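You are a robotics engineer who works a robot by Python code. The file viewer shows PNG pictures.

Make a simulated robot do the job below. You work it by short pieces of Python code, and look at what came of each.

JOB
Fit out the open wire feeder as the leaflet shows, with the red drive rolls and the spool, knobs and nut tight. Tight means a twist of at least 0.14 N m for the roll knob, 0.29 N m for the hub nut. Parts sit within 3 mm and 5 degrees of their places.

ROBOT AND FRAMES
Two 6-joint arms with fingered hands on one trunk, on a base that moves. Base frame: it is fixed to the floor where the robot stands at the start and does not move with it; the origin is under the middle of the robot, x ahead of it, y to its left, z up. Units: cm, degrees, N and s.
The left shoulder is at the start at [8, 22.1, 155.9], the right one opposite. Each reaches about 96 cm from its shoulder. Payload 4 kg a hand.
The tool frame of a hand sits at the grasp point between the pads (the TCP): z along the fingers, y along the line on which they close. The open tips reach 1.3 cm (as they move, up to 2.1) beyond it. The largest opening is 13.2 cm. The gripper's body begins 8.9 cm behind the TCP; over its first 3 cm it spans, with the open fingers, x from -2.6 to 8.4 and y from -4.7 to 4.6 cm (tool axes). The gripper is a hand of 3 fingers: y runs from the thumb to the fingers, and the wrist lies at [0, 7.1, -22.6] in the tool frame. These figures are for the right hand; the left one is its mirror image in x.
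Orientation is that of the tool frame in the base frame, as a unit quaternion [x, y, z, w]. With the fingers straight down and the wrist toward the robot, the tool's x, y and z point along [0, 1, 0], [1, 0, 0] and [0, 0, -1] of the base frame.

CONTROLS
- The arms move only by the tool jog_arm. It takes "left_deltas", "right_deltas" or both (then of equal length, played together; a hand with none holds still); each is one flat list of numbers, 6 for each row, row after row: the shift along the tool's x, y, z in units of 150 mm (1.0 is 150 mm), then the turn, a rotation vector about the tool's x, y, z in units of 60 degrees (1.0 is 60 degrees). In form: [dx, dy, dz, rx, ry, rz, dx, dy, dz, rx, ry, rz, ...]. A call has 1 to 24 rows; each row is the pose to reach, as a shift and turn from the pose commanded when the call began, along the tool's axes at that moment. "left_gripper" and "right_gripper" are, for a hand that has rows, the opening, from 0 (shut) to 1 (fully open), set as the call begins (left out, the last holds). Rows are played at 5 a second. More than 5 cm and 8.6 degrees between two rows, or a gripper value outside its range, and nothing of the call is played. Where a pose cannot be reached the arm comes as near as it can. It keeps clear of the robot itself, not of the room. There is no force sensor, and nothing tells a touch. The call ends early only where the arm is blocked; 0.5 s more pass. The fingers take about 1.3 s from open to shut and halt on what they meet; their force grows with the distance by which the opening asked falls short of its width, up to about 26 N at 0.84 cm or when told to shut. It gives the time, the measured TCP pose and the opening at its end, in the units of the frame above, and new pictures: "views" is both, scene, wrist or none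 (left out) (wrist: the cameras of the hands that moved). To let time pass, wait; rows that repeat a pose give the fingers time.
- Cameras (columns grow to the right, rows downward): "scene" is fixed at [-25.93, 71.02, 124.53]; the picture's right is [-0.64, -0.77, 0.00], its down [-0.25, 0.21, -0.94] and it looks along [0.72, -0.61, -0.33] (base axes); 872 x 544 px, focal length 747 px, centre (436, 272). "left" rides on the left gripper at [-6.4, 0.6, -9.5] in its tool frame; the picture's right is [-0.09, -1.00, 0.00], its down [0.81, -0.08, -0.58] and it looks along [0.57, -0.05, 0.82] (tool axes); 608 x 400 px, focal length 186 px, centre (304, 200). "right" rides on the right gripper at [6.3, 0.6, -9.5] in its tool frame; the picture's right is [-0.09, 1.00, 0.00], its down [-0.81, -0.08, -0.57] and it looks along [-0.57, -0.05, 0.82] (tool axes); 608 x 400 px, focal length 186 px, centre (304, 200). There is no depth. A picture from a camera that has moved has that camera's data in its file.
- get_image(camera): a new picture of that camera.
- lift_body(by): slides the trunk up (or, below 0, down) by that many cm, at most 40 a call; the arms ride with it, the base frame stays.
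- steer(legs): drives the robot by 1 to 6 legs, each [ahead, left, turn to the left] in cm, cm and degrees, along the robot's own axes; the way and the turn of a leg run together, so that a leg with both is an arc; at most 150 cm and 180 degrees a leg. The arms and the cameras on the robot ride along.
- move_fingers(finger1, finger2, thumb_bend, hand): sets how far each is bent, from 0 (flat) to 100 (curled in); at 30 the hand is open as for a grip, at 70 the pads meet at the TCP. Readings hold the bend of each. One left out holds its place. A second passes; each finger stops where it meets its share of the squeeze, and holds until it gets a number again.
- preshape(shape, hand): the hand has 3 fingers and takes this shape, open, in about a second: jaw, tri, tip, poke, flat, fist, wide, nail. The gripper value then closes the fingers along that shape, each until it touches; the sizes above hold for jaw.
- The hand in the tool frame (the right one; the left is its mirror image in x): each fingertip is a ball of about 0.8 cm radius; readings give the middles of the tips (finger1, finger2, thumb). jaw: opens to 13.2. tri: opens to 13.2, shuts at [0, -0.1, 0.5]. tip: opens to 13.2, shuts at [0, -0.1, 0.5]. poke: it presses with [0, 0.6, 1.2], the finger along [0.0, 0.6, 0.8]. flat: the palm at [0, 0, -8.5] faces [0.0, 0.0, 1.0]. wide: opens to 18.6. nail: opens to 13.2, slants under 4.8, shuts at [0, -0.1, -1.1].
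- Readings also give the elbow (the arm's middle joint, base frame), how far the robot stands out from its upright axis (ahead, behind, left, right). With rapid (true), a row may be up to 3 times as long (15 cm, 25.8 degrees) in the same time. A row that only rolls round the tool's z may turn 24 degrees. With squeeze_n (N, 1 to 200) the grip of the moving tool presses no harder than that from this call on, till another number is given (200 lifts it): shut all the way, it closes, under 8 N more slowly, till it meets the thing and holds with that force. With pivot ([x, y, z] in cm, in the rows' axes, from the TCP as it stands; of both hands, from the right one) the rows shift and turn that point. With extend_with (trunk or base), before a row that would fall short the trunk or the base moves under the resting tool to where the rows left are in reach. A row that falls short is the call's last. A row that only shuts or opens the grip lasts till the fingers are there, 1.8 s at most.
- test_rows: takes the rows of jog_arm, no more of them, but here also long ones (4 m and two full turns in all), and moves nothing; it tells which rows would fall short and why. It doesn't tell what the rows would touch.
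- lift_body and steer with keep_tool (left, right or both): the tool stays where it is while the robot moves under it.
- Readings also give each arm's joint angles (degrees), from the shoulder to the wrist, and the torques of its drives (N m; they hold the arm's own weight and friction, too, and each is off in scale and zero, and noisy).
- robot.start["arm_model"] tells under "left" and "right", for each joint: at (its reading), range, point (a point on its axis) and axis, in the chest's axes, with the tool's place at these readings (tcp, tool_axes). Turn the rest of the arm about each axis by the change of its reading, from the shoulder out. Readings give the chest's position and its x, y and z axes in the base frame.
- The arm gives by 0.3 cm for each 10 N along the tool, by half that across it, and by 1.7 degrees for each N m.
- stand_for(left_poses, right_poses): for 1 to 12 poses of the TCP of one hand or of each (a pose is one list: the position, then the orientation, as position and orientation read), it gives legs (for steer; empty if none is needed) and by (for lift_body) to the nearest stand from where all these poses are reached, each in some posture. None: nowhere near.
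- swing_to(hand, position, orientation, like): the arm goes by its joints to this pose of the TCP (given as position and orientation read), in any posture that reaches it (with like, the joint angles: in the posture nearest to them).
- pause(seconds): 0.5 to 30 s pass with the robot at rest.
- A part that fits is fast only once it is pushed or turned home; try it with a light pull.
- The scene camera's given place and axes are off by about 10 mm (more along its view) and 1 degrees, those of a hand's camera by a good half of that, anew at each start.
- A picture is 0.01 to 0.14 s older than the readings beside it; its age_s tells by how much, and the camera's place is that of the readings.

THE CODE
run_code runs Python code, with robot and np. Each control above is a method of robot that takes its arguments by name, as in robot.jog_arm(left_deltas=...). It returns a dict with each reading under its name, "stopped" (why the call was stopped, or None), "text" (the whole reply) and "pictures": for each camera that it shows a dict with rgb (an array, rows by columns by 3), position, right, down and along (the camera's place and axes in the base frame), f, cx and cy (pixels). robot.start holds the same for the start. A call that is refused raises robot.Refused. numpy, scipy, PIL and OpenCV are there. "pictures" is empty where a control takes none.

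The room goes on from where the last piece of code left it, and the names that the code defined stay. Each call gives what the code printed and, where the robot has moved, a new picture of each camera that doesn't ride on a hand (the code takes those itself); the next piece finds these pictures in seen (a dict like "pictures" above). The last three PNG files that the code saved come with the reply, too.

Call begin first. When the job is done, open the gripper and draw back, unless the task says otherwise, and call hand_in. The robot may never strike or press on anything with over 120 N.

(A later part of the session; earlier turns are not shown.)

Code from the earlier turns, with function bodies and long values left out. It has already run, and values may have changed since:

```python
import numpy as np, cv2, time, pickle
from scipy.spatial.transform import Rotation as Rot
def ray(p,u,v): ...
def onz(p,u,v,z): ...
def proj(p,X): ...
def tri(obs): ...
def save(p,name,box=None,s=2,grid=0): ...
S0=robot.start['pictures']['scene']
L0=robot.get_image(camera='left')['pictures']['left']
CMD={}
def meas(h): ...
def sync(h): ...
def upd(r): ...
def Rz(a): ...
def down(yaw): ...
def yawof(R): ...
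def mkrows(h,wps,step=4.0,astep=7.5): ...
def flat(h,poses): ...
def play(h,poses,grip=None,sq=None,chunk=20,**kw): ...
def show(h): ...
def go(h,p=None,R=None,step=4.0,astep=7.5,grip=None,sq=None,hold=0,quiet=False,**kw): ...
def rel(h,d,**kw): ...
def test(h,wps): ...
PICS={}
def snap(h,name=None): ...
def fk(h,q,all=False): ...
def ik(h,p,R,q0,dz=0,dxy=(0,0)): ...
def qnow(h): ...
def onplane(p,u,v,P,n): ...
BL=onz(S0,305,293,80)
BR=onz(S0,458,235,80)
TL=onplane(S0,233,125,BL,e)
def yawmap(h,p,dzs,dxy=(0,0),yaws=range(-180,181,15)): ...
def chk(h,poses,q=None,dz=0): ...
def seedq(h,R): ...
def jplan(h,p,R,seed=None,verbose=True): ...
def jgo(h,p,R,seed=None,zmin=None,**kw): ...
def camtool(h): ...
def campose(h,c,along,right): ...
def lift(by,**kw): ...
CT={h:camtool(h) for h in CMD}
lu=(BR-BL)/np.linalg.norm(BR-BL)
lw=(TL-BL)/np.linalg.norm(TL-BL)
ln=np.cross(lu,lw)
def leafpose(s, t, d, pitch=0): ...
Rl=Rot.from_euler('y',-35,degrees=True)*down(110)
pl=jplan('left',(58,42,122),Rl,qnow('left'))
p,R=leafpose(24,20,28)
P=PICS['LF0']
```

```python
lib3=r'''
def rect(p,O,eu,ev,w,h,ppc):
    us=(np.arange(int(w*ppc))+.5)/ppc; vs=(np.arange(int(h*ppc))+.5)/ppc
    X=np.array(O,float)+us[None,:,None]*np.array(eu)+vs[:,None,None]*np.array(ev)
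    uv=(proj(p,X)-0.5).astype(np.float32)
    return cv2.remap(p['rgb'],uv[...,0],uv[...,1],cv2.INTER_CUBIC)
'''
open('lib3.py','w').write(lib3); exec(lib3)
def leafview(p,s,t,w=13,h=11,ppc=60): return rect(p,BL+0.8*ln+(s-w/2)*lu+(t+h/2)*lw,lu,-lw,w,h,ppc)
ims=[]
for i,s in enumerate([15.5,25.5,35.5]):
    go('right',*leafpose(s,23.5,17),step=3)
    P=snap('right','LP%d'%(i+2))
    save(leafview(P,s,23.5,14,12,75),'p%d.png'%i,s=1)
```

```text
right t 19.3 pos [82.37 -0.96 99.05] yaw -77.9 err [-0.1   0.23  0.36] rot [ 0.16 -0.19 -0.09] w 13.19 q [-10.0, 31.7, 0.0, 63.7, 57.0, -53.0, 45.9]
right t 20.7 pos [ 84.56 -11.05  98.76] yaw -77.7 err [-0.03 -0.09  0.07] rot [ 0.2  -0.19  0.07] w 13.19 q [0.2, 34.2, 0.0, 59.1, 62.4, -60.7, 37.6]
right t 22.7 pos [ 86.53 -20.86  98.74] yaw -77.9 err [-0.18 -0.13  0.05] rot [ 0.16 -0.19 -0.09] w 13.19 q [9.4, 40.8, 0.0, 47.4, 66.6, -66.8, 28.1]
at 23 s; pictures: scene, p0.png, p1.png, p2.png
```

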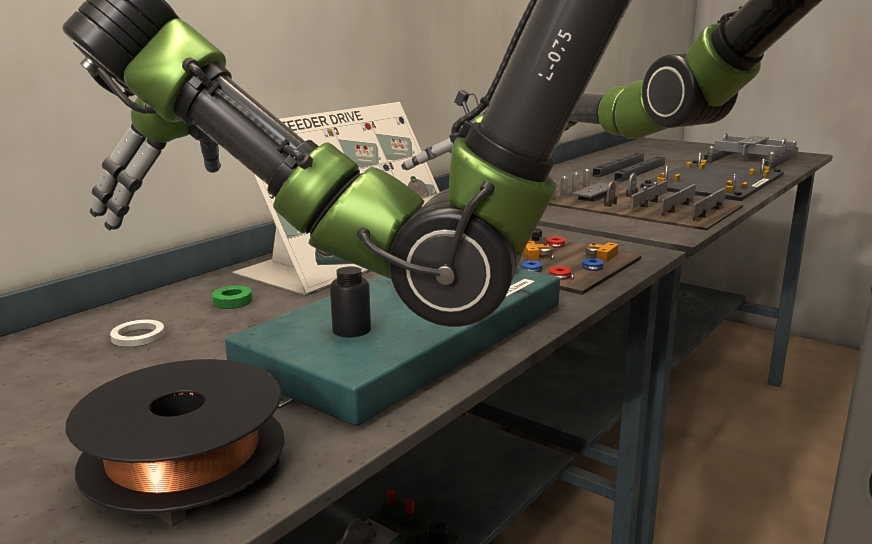

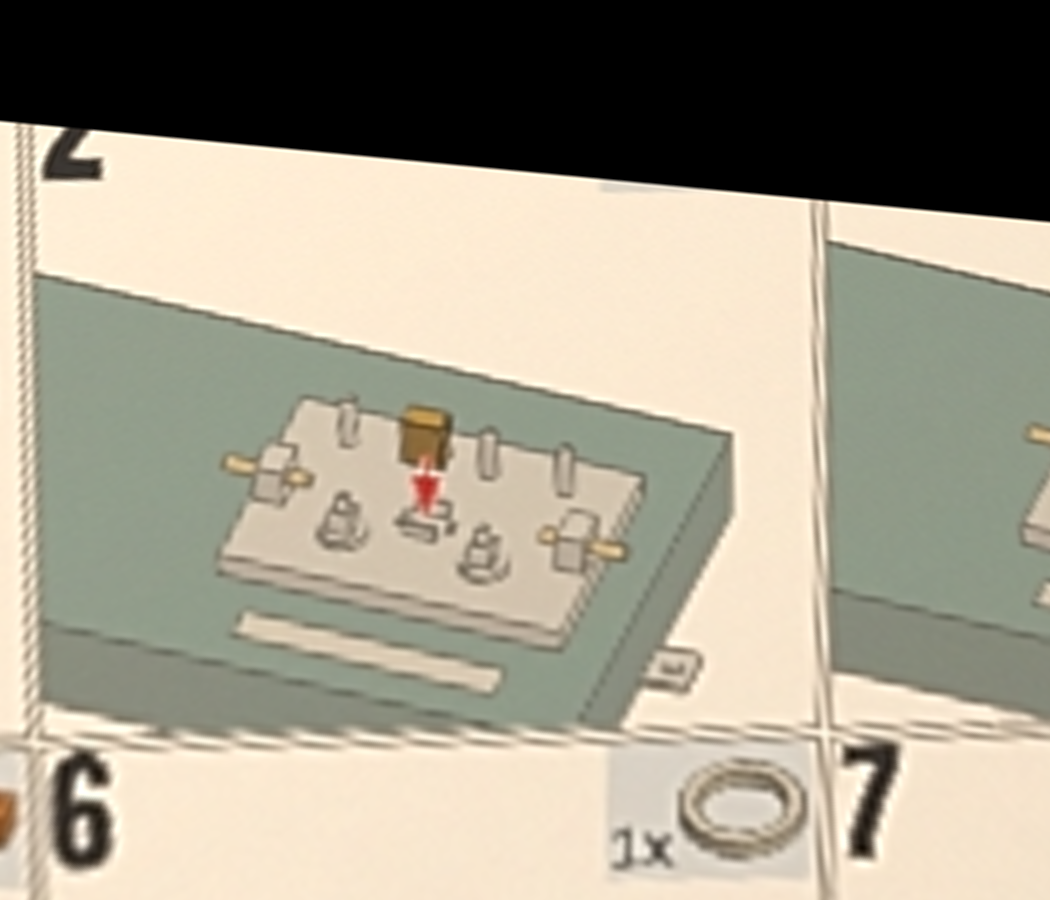

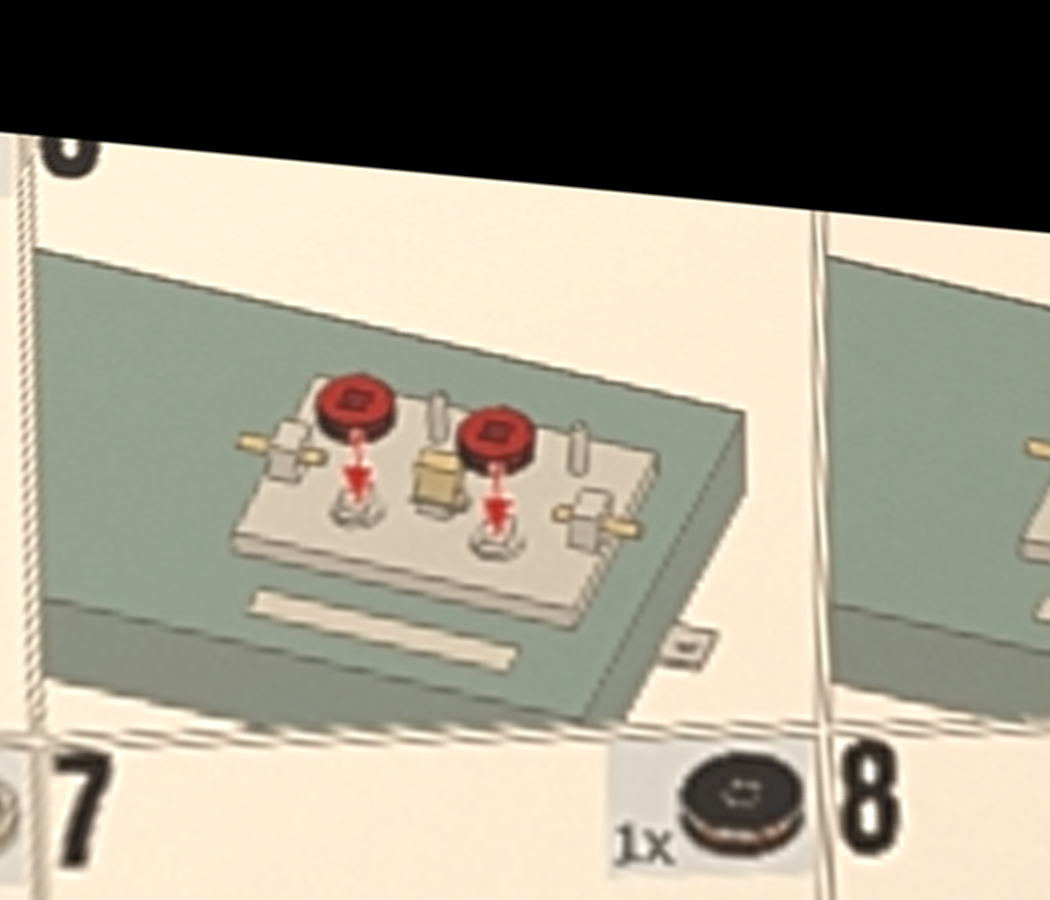

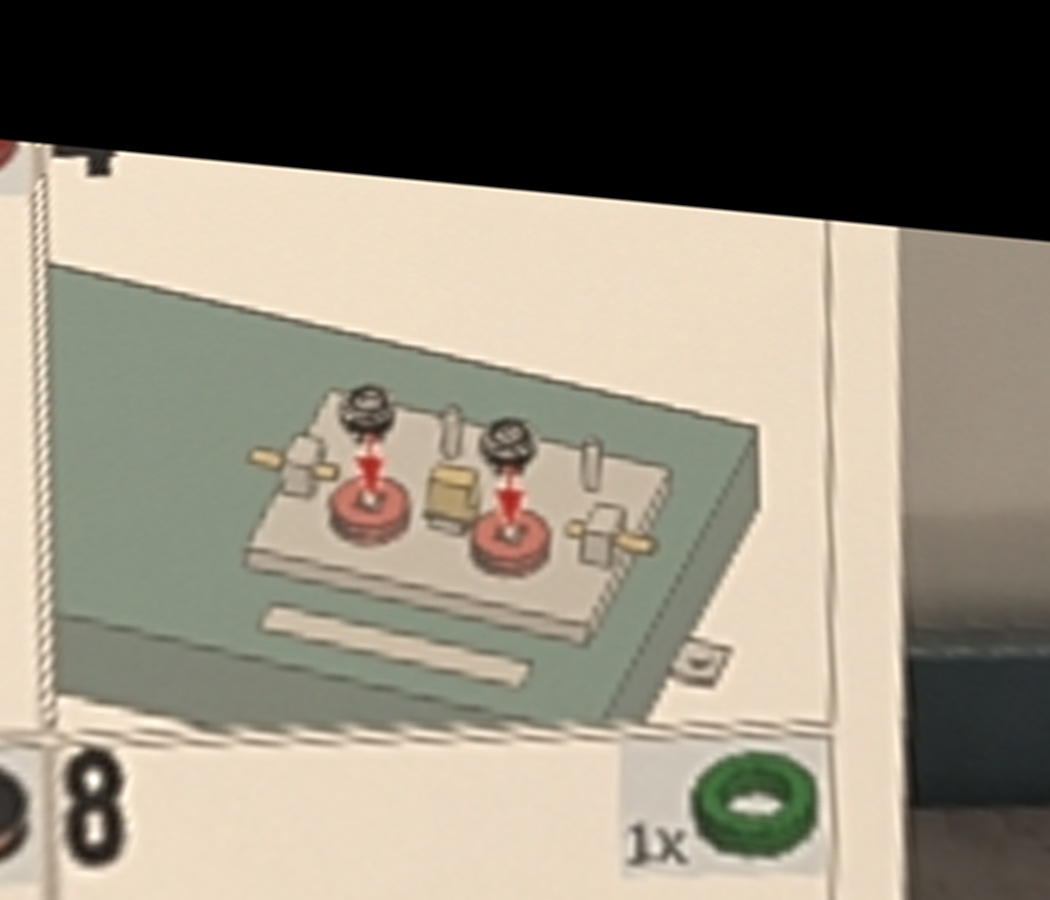

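```python
go('right',*leafpose(22,28,17),step=3); P=snap('right','LPtop')
save(leafview(P,23,24,36,16,40),'p0.png',s=1)
go('right',*leafpose(8,17,17),step=3); P=snap('right','LP5')
save(leafview(P,10,13,22,14,65),'p1.png',s=1)
go('right',*leafpose(30,16,17),step=3); P=snap('right','LP7')
save(leafview(P,30,13,22,12,65),'p2.png',s=1)
```

```text
right t 24.3 pos [ 85.87  -7.27 102.6 ] yaw -77.9 err [-0.17 -0.21  0.01] rot [ 0.16 -0.19 -0.09] w 13.19 q [-3.6, 37.1, 0.0, 60.5, 58.7, -59.5, 44.2]
right t 26.1 pos [77.92  5.3  92.88] yaw -77.9 err [ 0.21 -0.16 -0.18] rot [ 0.16 -0.19 -0.09] w 13.19 q [-17.3, 27.0, 0.0, 61.2, 58.8, -42.9, 42.9]
right t 28.3 pos [ 81.96 -15.99  92.34] yaw -77.7 err [0.08 0.16 0.15] rot [ 0.36 -0.17  0.03] w 13.19 q [5.2, 30.9, 0.0, 53.9, 67.8, -61.7, 26.3]
at 28 s; pictures: scene, p0.png, p1.png, p2.png
```

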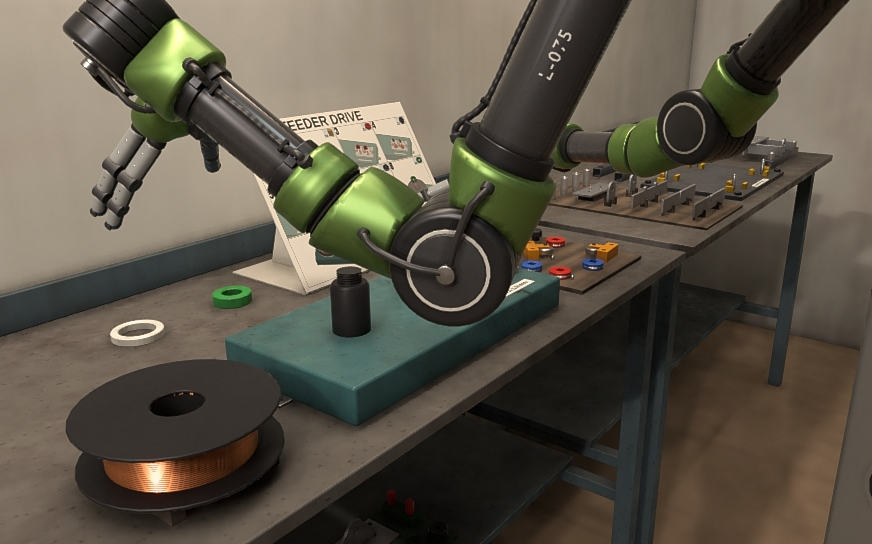

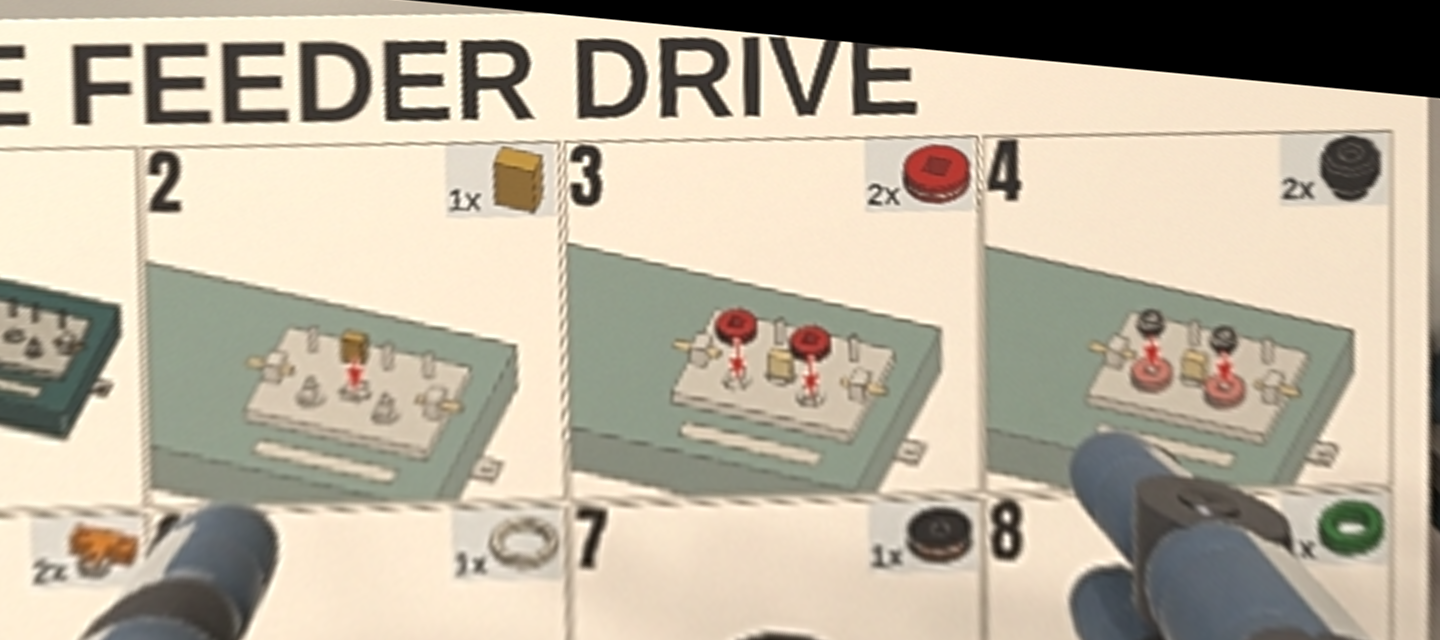

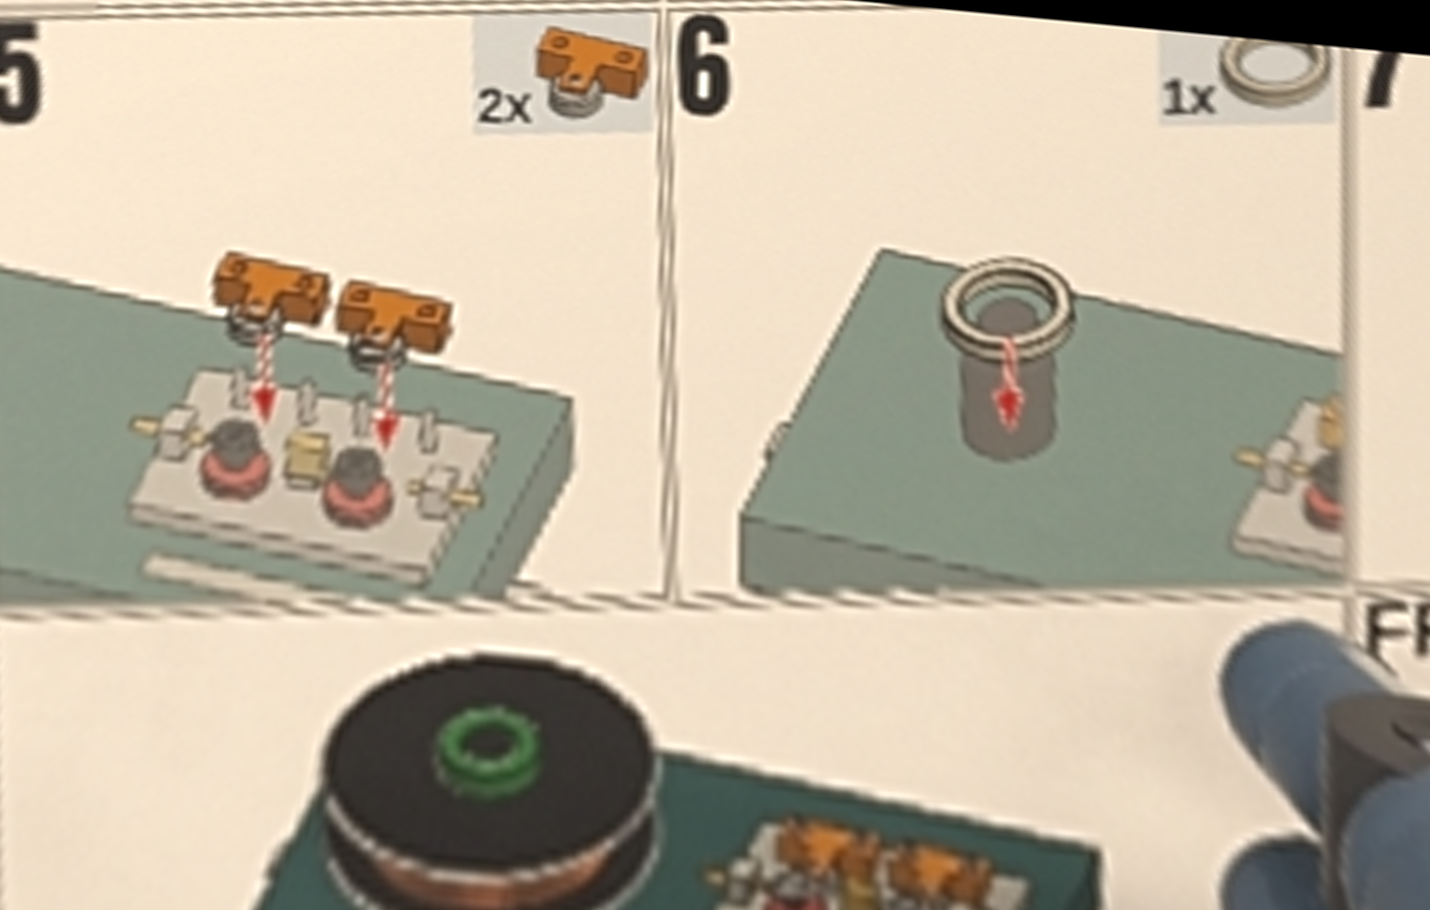

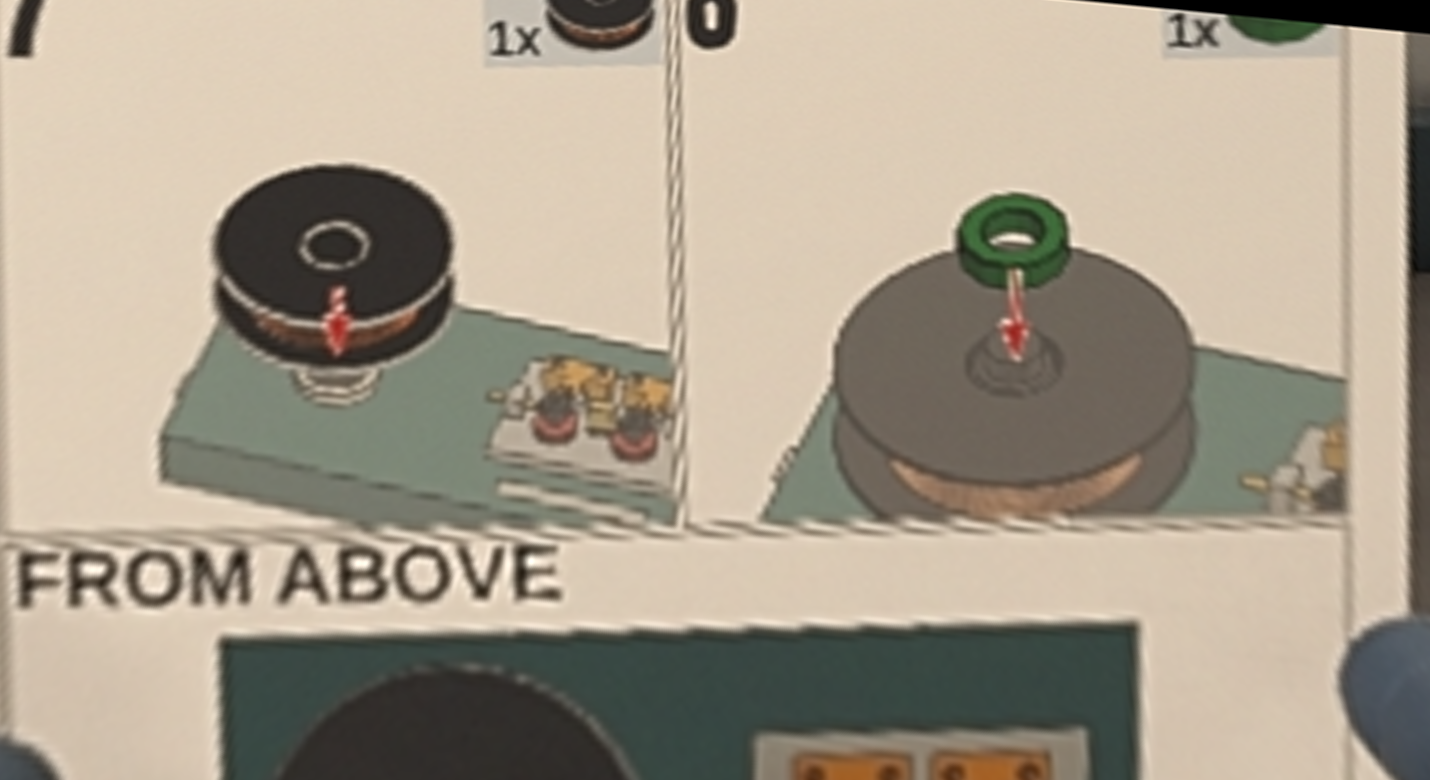

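```python
go('right',*leafpose(33,11.5,16.5),step=2); P=snap('right','LPab')
save(leafview(P,30,6,20,11,70),'p0.png',s=1)
go('right',*leafpose(24,20,28),step=3)
```

```text
right t 29.4 pos [ 80.81 -19.58  88.09] yaw -77.8 err [ 0.07 -0.11  0.05] rot [ 0.27 -0.28 -0.04] w 13.19 q [8.9, 32.0, 0.0, 44.5, 71.9, -62.3, 16.2]
right t 31.3 pos [ 73.28 -12.01 101.06] yaw -77.7 err [ 0.03 -0.13 -0.09] rot [ 0.34 -0.02  0.02] w 13.19 q [1.4, 15.3, 0.0, 92.3, 56.9, -69.0, 50.7]
at 31 s; pictures: scene, p0.png
```

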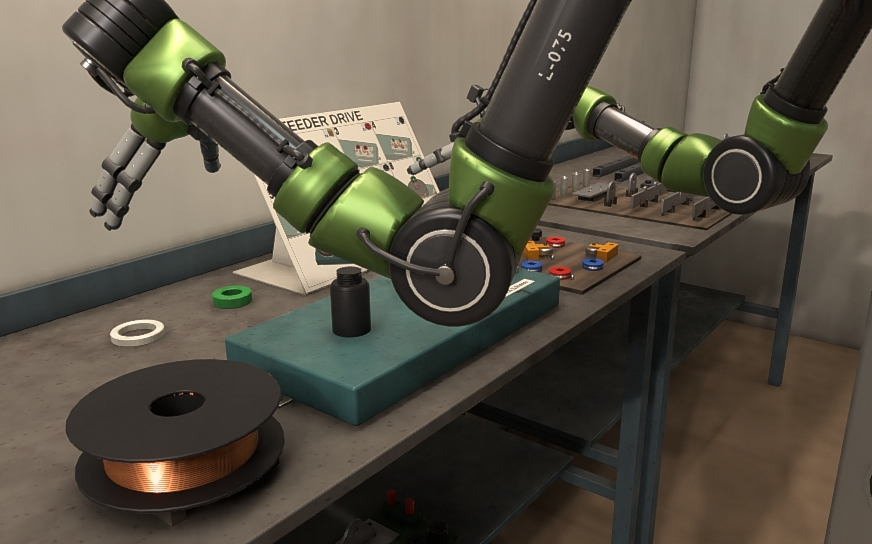

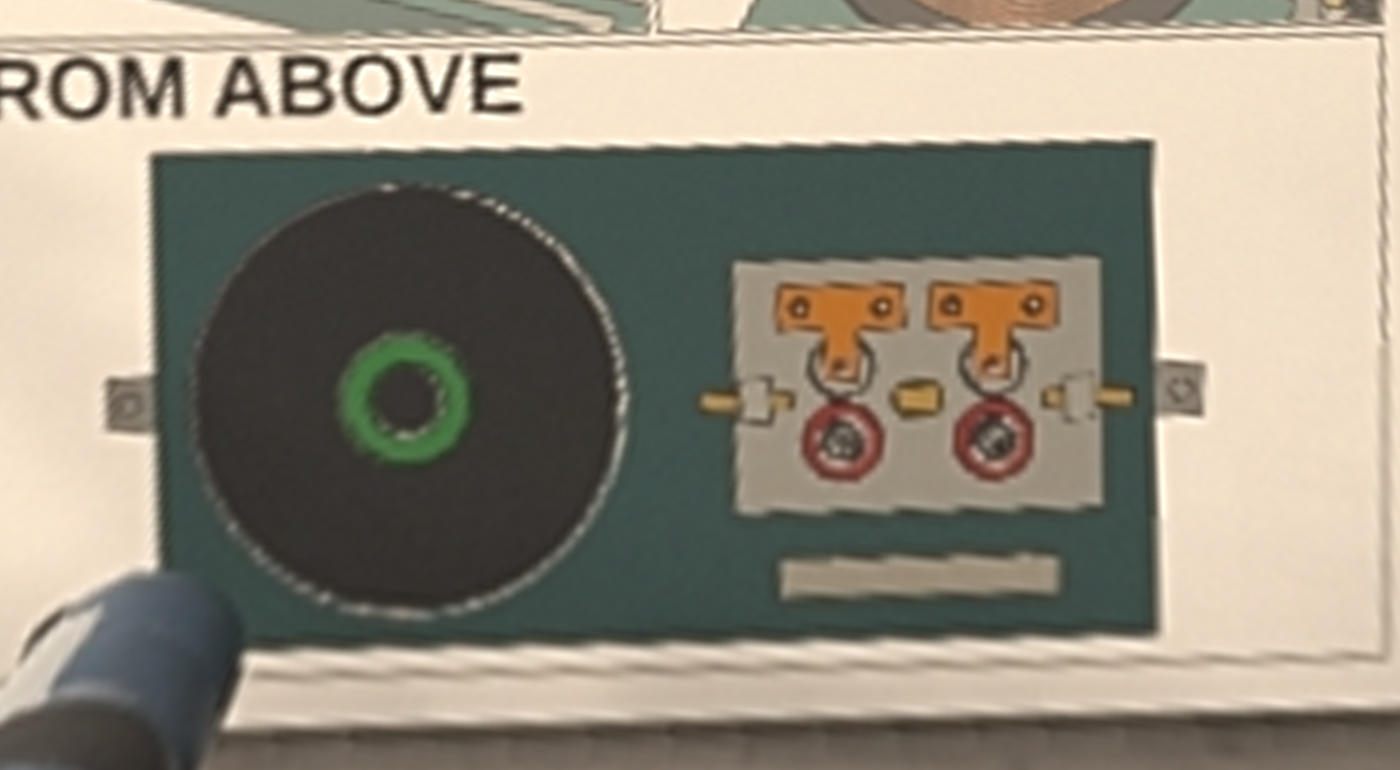

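```python
lift(12)
def viewpose(h,X,yaw,z,ang=18):
    # fingers down; the point X is seen 'ang' degrees off the vertical, between the camera's foot and the fingers
    R=down(yaw); t=CT[h][0]; cz=z-t[2]; off=(cz-X[2])*np.tan(np.radians(ang))
    sx=np.sign(t[0])
    c=np.array([X[0],X[1],cz])+R.apply([sx*off,0,0])
    return c-R.apply(t),R
X=np.array([55,-1,87.])
for y in (-77,-122,-160,58,103,148):
    p,R=viewpose('right',X,y,96); print(y,p,*ik('right',p,R,seedq('right',R)))
jgo('right',*viewpose('right',X,-77,97),zmin=96)
save(snap('right','D-77'),'r.png')
```

```text
[0.31, 0.14, 152.77] [-78.1, 5.9]
-77 [54.5 -0.6 96. ] [-16.61  19.19   0.    76.95  40.03 -92.41  96.73] 1.4657990051483862e-12
-122 [54.93 -0.36 96.  ] [-19.71  12.2    0.    86.75  25.57 -67.74 138.61] 1.8817548374492428e-11
-160 [55.34 -0.46 96.  ] [-20.99  10.15   0.    88.86   7.84 -58.51 172.  ] 3.235141770703673
58 [55.07 -1.64 96.  ] [ -26.94   39.71    0.     39.91  -21.81 -115.    -35.67] 2.789557545639821
103 [55.5 -1.4 96. ] [ -30.73   24.86    0.     68.41  -39.   -103.84  -78.35] 6.253077646902836e-14
148 [55.64 -0.93 96.  ] [ -30.59   16.24    0.     81.22  -35.48  -78.82 -116.19] 3.4188471102769465e-11
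right q1 [-17.  20.   0.  78.  40. -94.  98.] rows 9
[[73.0, -12.0, 113.0], [72.0, -10.0, 110.0], [70.0, -8.0, 108.0], [68.0, -6.0, 105.0], [65.0, -4.0, 103.0], [63.0, -3.0, 101.0], [60.0, -2.0, 99.0], [58.0, -1.0, 98.0], [55.0, -1.0, 97.0]]
right t 35.7 pos [55.06 -0.1  97.05] yaw -77.0 err [0.24 0.42 0.05] rot [-0.43 -0.28 -0.03] w 13.19 q [-17.3, 19.5, 0.0, 78.5, 39.4, -93.2, 98.2]
at 36 s; pictures: scene, r.png
```

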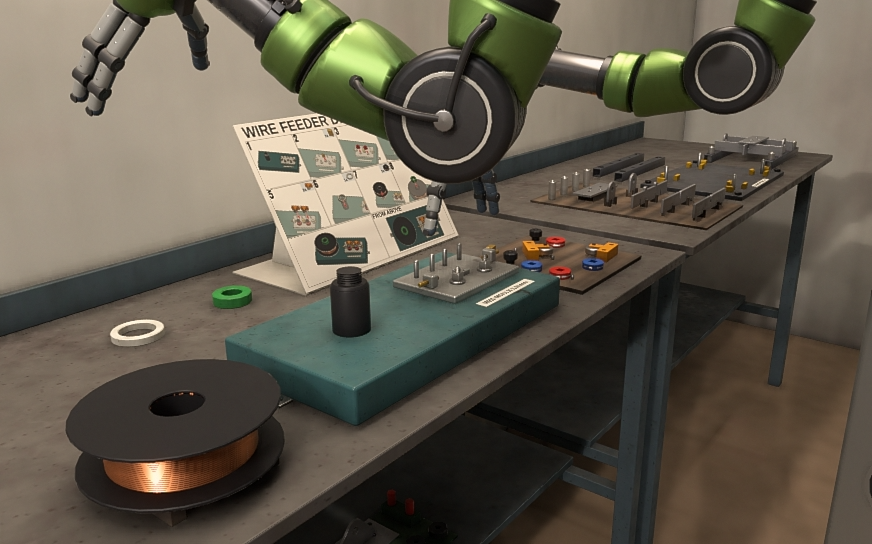

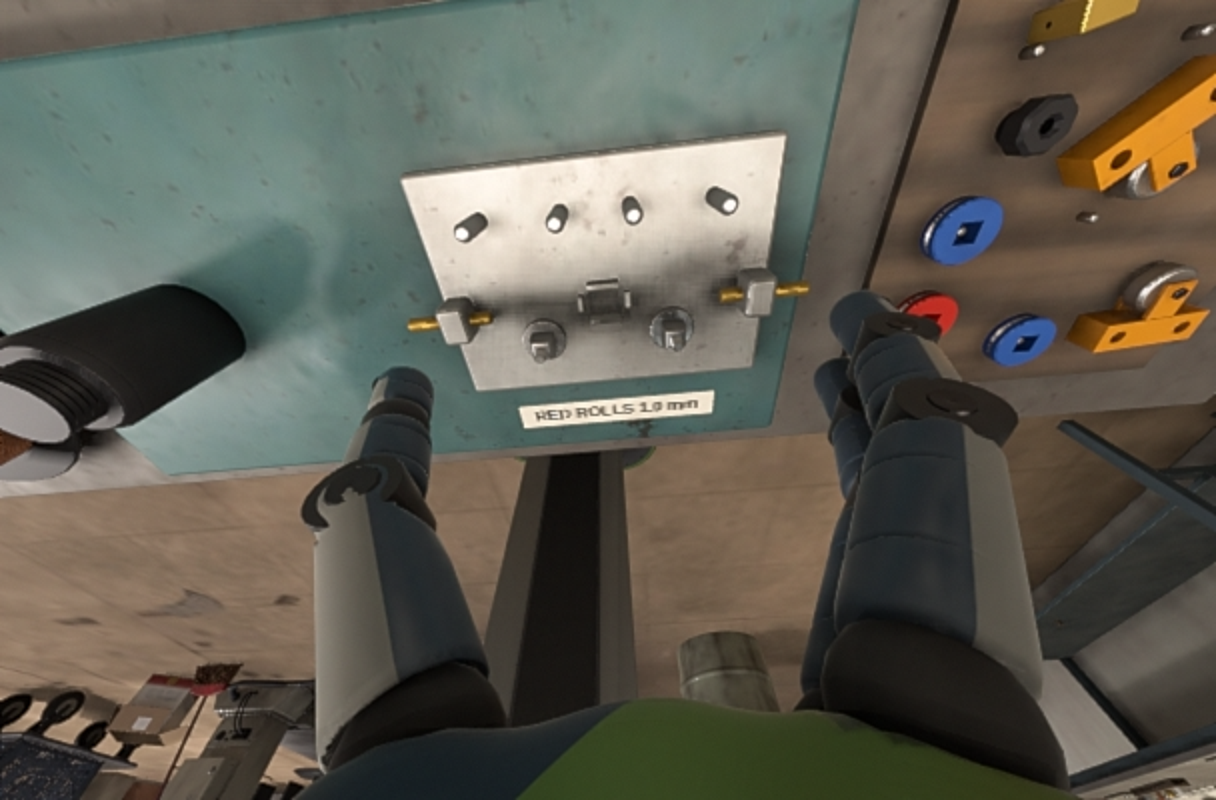

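```python
def gochk(h,p,R=None,**kw):
    if R is None: R=CMD[h][1]
    ps=mkrows(h,[(p,R)],4,7.5); c=chk(h,ps)
    if c[0]>0.15: raise Exception('path not feasible %s'%(c,))
    return go(h,p,R,**kw)
gochk('right',(56,-1,96),down(-145)); snap('right','Da')
gochk('right',(50,-6,96),down(-110)); snap('right','Db')
gochk('right',(58,3,96),down(-65)); snap('right','Dc')
gochk('right',(52,0,101),down(-90)); snap('right','Dd')
gochk('right',(60,-12,96),down(-77)); snap('right','De')
gochk('right',(61,-26,91),down(-77)); snap('right','Ba')
save(PICS['Ba'],'r.png')
save(PICS['Da'],'r2.png')
```

```text
right t 38.8 pos [56.12 -1.02 96.08] yaw -145.0 err [ 0.12 -0.02  0.08] rot [-0.26 -0.25 -0.03] w 13.19 q [-22.0, 11.0, 0.0, 88.6, 9.3, -60.3, 165.1]
right t 40.5 pos [50.3  -5.99 95.89] yaw -110.0 err [ 0.3   0.01 -0.11] rot [ 0.07 -0.25 -0.04] w 13.19 q [-13.2, 3.9, 0.0, 97.2, 33.3, -78.2, 122.8]
right t 42.3 pos [58.2   2.89 96.06] yaw -65.0 err [ 0.2  -0.11  0.06] rot [-0.24 -0.52 -0.04] w 13.19 q [-19.5, 29.0, 0.0, 62.1, 39.5, -94.0, 86.1]
right t 43.7 pos [ 51.87  -0.02 100.98] yaw -90.1 err [-0.13 -0.02 -0.02] rot [-0.23 -0.23 -0.11] w 13.19 q [-19.1, 13.2, 0.0, 93.9, 37.1, -91.2, 115.3]
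right t 45.2 pos [ 60.27 -12.26  95.79] yaw -77.0 err [ 0.27 -0.26 -0.21] rot [-0.23 -0.03 -0.03] w 13.19 q [-3.2, 24.8, 0.0, 68.6, 39.6, -98.7, 84.5]
right t 47.1 pos [ 61.14 -26.21  91.15] yaw -77.0 err [ 0.14 -0.21  0.15] rot [-0.23 -0.03 -0.03] w 13.19 q [11.4, 30.0, 0.0, 52.2, 36.1, -98.9, 66.0]
at 47 s; pictures: scene, r.png, r2.png
```

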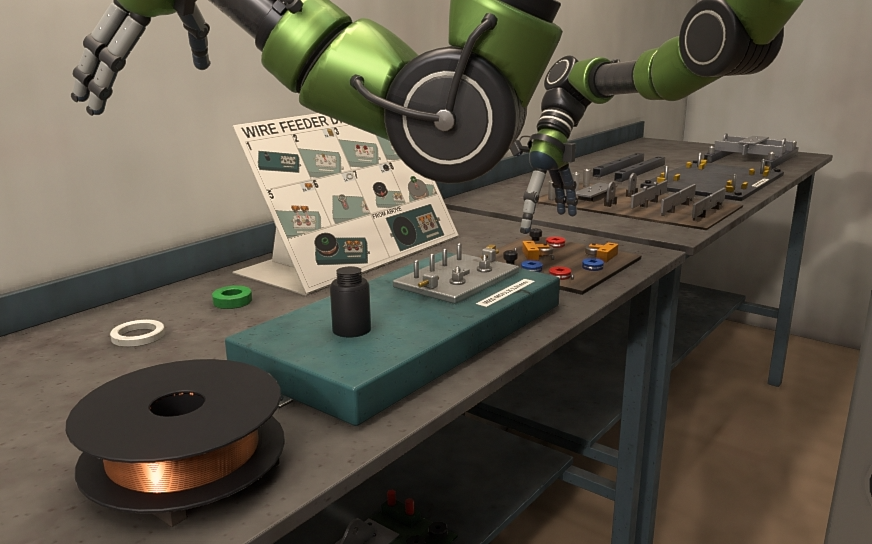

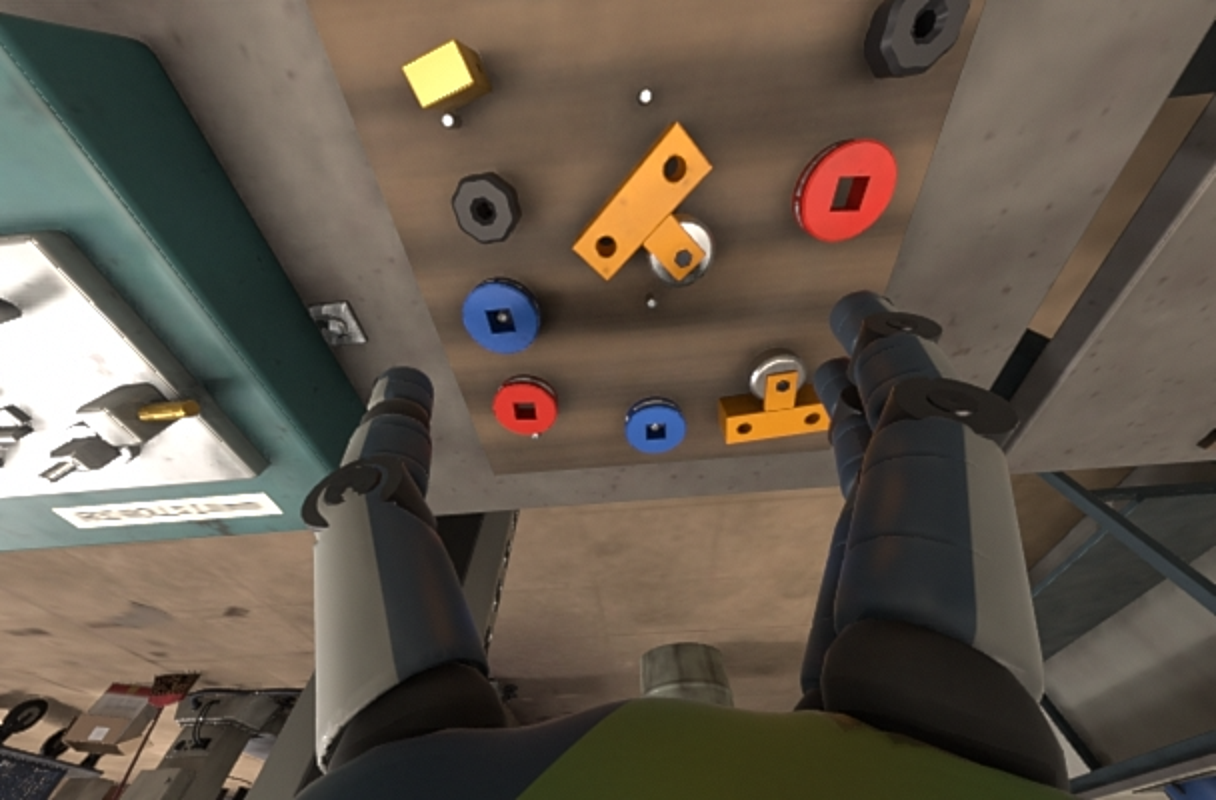

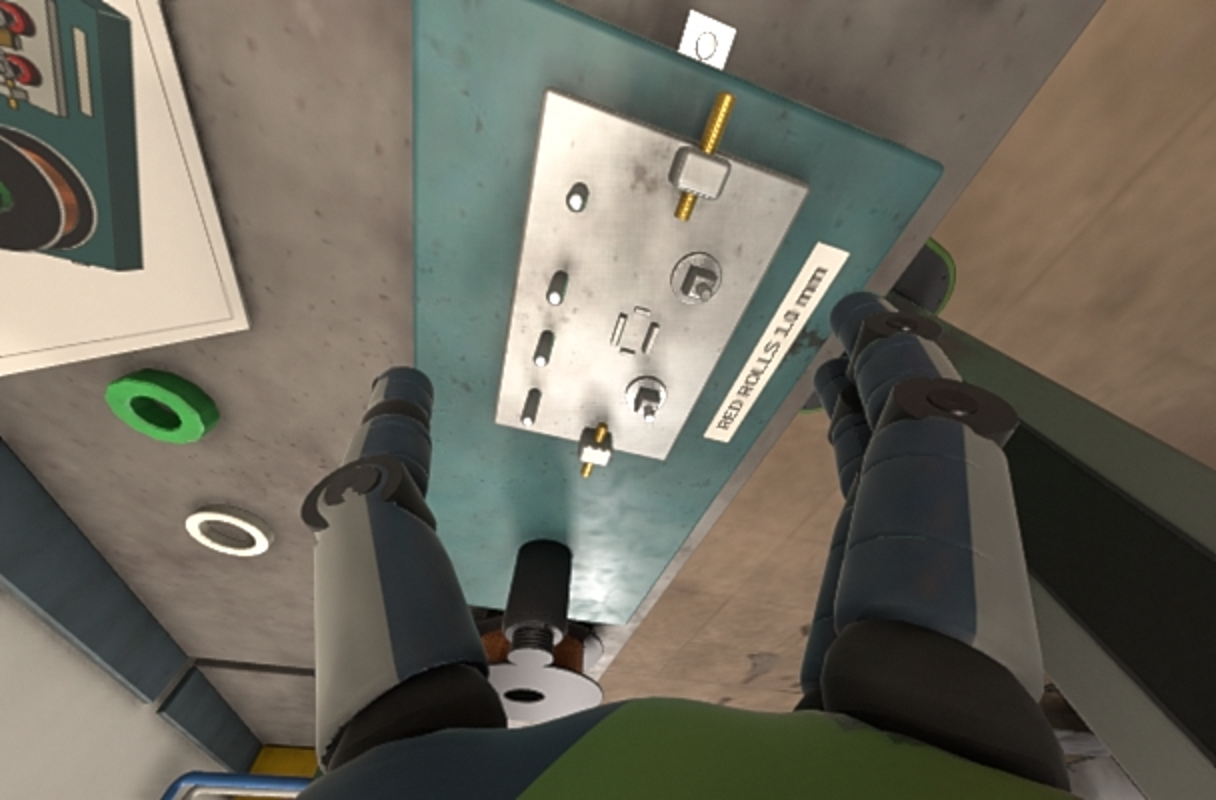

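```python
gochk('right',(65,-30,92),down(-140)); snap('right','Bb')
gochk('right',(55,-30,93),down(-95)); snap('right','Bc')
jgo('right',(60,-27,93),down(103),zmin=88.5); snap('right','Bd')
gochk('right',(63,-27,92),down(145)); snap('right','Be')
gochk('right',(58,-12,97),down(125)); snap('right','Df')
gochk('right',(55,-1,96),down(103)); snap('right','Dg')
gochk('right',(55,-3,96),down(165)); snap('right','Dh')
gochk('right',(58,1,96),down(80)); snap('right','Di')
save(PICS['Bd'],'r.png')
save(PICS['Dg'],'r2.png')
```

```text
right t 49.5 pos [ 65.12 -30.27  92.07] yaw -139.9 err [ 0.12 -0.27  0.07] rot [-0.15 -0.06  0.1 ] w 13.19 q [13.8, 24.3, 0.0, 62.9, 34.7, -65.4, 117.4]
right t 51.2 pos [ 54.9  -30.11  93.03] yaw -95.2 err [-0.1  -0.11  0.03] rot [-0.14 -0.57 -0.16] w 13.19 q [18.1, 15.8, 0.0, 77.1, 39.6, -99.9, 81.4]
right q1 [ -2.  20.   0.  71. -39. -84. -99.] rows 34
[[55.0, -30.0, 93.0], [59.0, -32.0, 92.0], [62.0, -32.0, 93.0], [65.0, -31.0, 93.0], [66.0, -29.0, 94.0], [66.0, -27.0, 93.0], [65.0, -25.0, 93.0], [62.0, -25.0, 92.0], [60.0, -27.0, 93.0]]
right t 59.0 pos [ 60.12 -27.1   93.09] yaw 102.9 err [ 0.12 -0.1   0.09] rot [-0.54 -0.29 -0.14] w 13.19 q [-2.3, 19.0, 0.0, 72.6, -39.9, -84.1, -98.9]
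right t 60.8 pos [ 63.3  -27.13  92.18] yaw 144.9 err [ 0.3  -0.13  0.18] rot [-0.56 -0.42 -0.08] w 13.19 q [1.0, 17.4, 0.0, 73.2, -25.7, -57.9, -138.7]
right t 62.6 pos [ 58.2  -12.07  96.98] yaw 124.9 err [ 0.2  -0.07 -0.02] rot [-0.18 -0.18 -0.09] w 13.19 q [-19.0, 16.1, 0.0, 83.3, -38.5, -86.9, -108.2]
right t 63.9 pos [55.21 -1.02 95.7 ] yaw 103.1 err [ 0.21 -0.02 -0.3 ] rot [-0.54 -0.29  0.09] w 13.19 q [-31.8, 24.3, 0.0, 68.9, -39.5, -104.4, -77.4]
right t 66.8 pos [55.03 -3.04 95.77] yaw 164.9 err [ 0.03 -0.04 -0.23] rot [-0.13 -0.39 -0.11] w 13.19 q [-27.6, 10.6, 0.0, 88.8, -27.9, -69.6, -134.4]
right t 69.8 pos [58.19  0.96 95.88] yaw 80.1 err [ 0.19 -0.04 -0.12] rot [-0.6  -0.29  0.13] w 13.19 q [-30.4, 36.4, 0.0, 49.1, -32.2, -110.7, -54.2]
at 70 s; pictures: scene, r.png, r2.png
```

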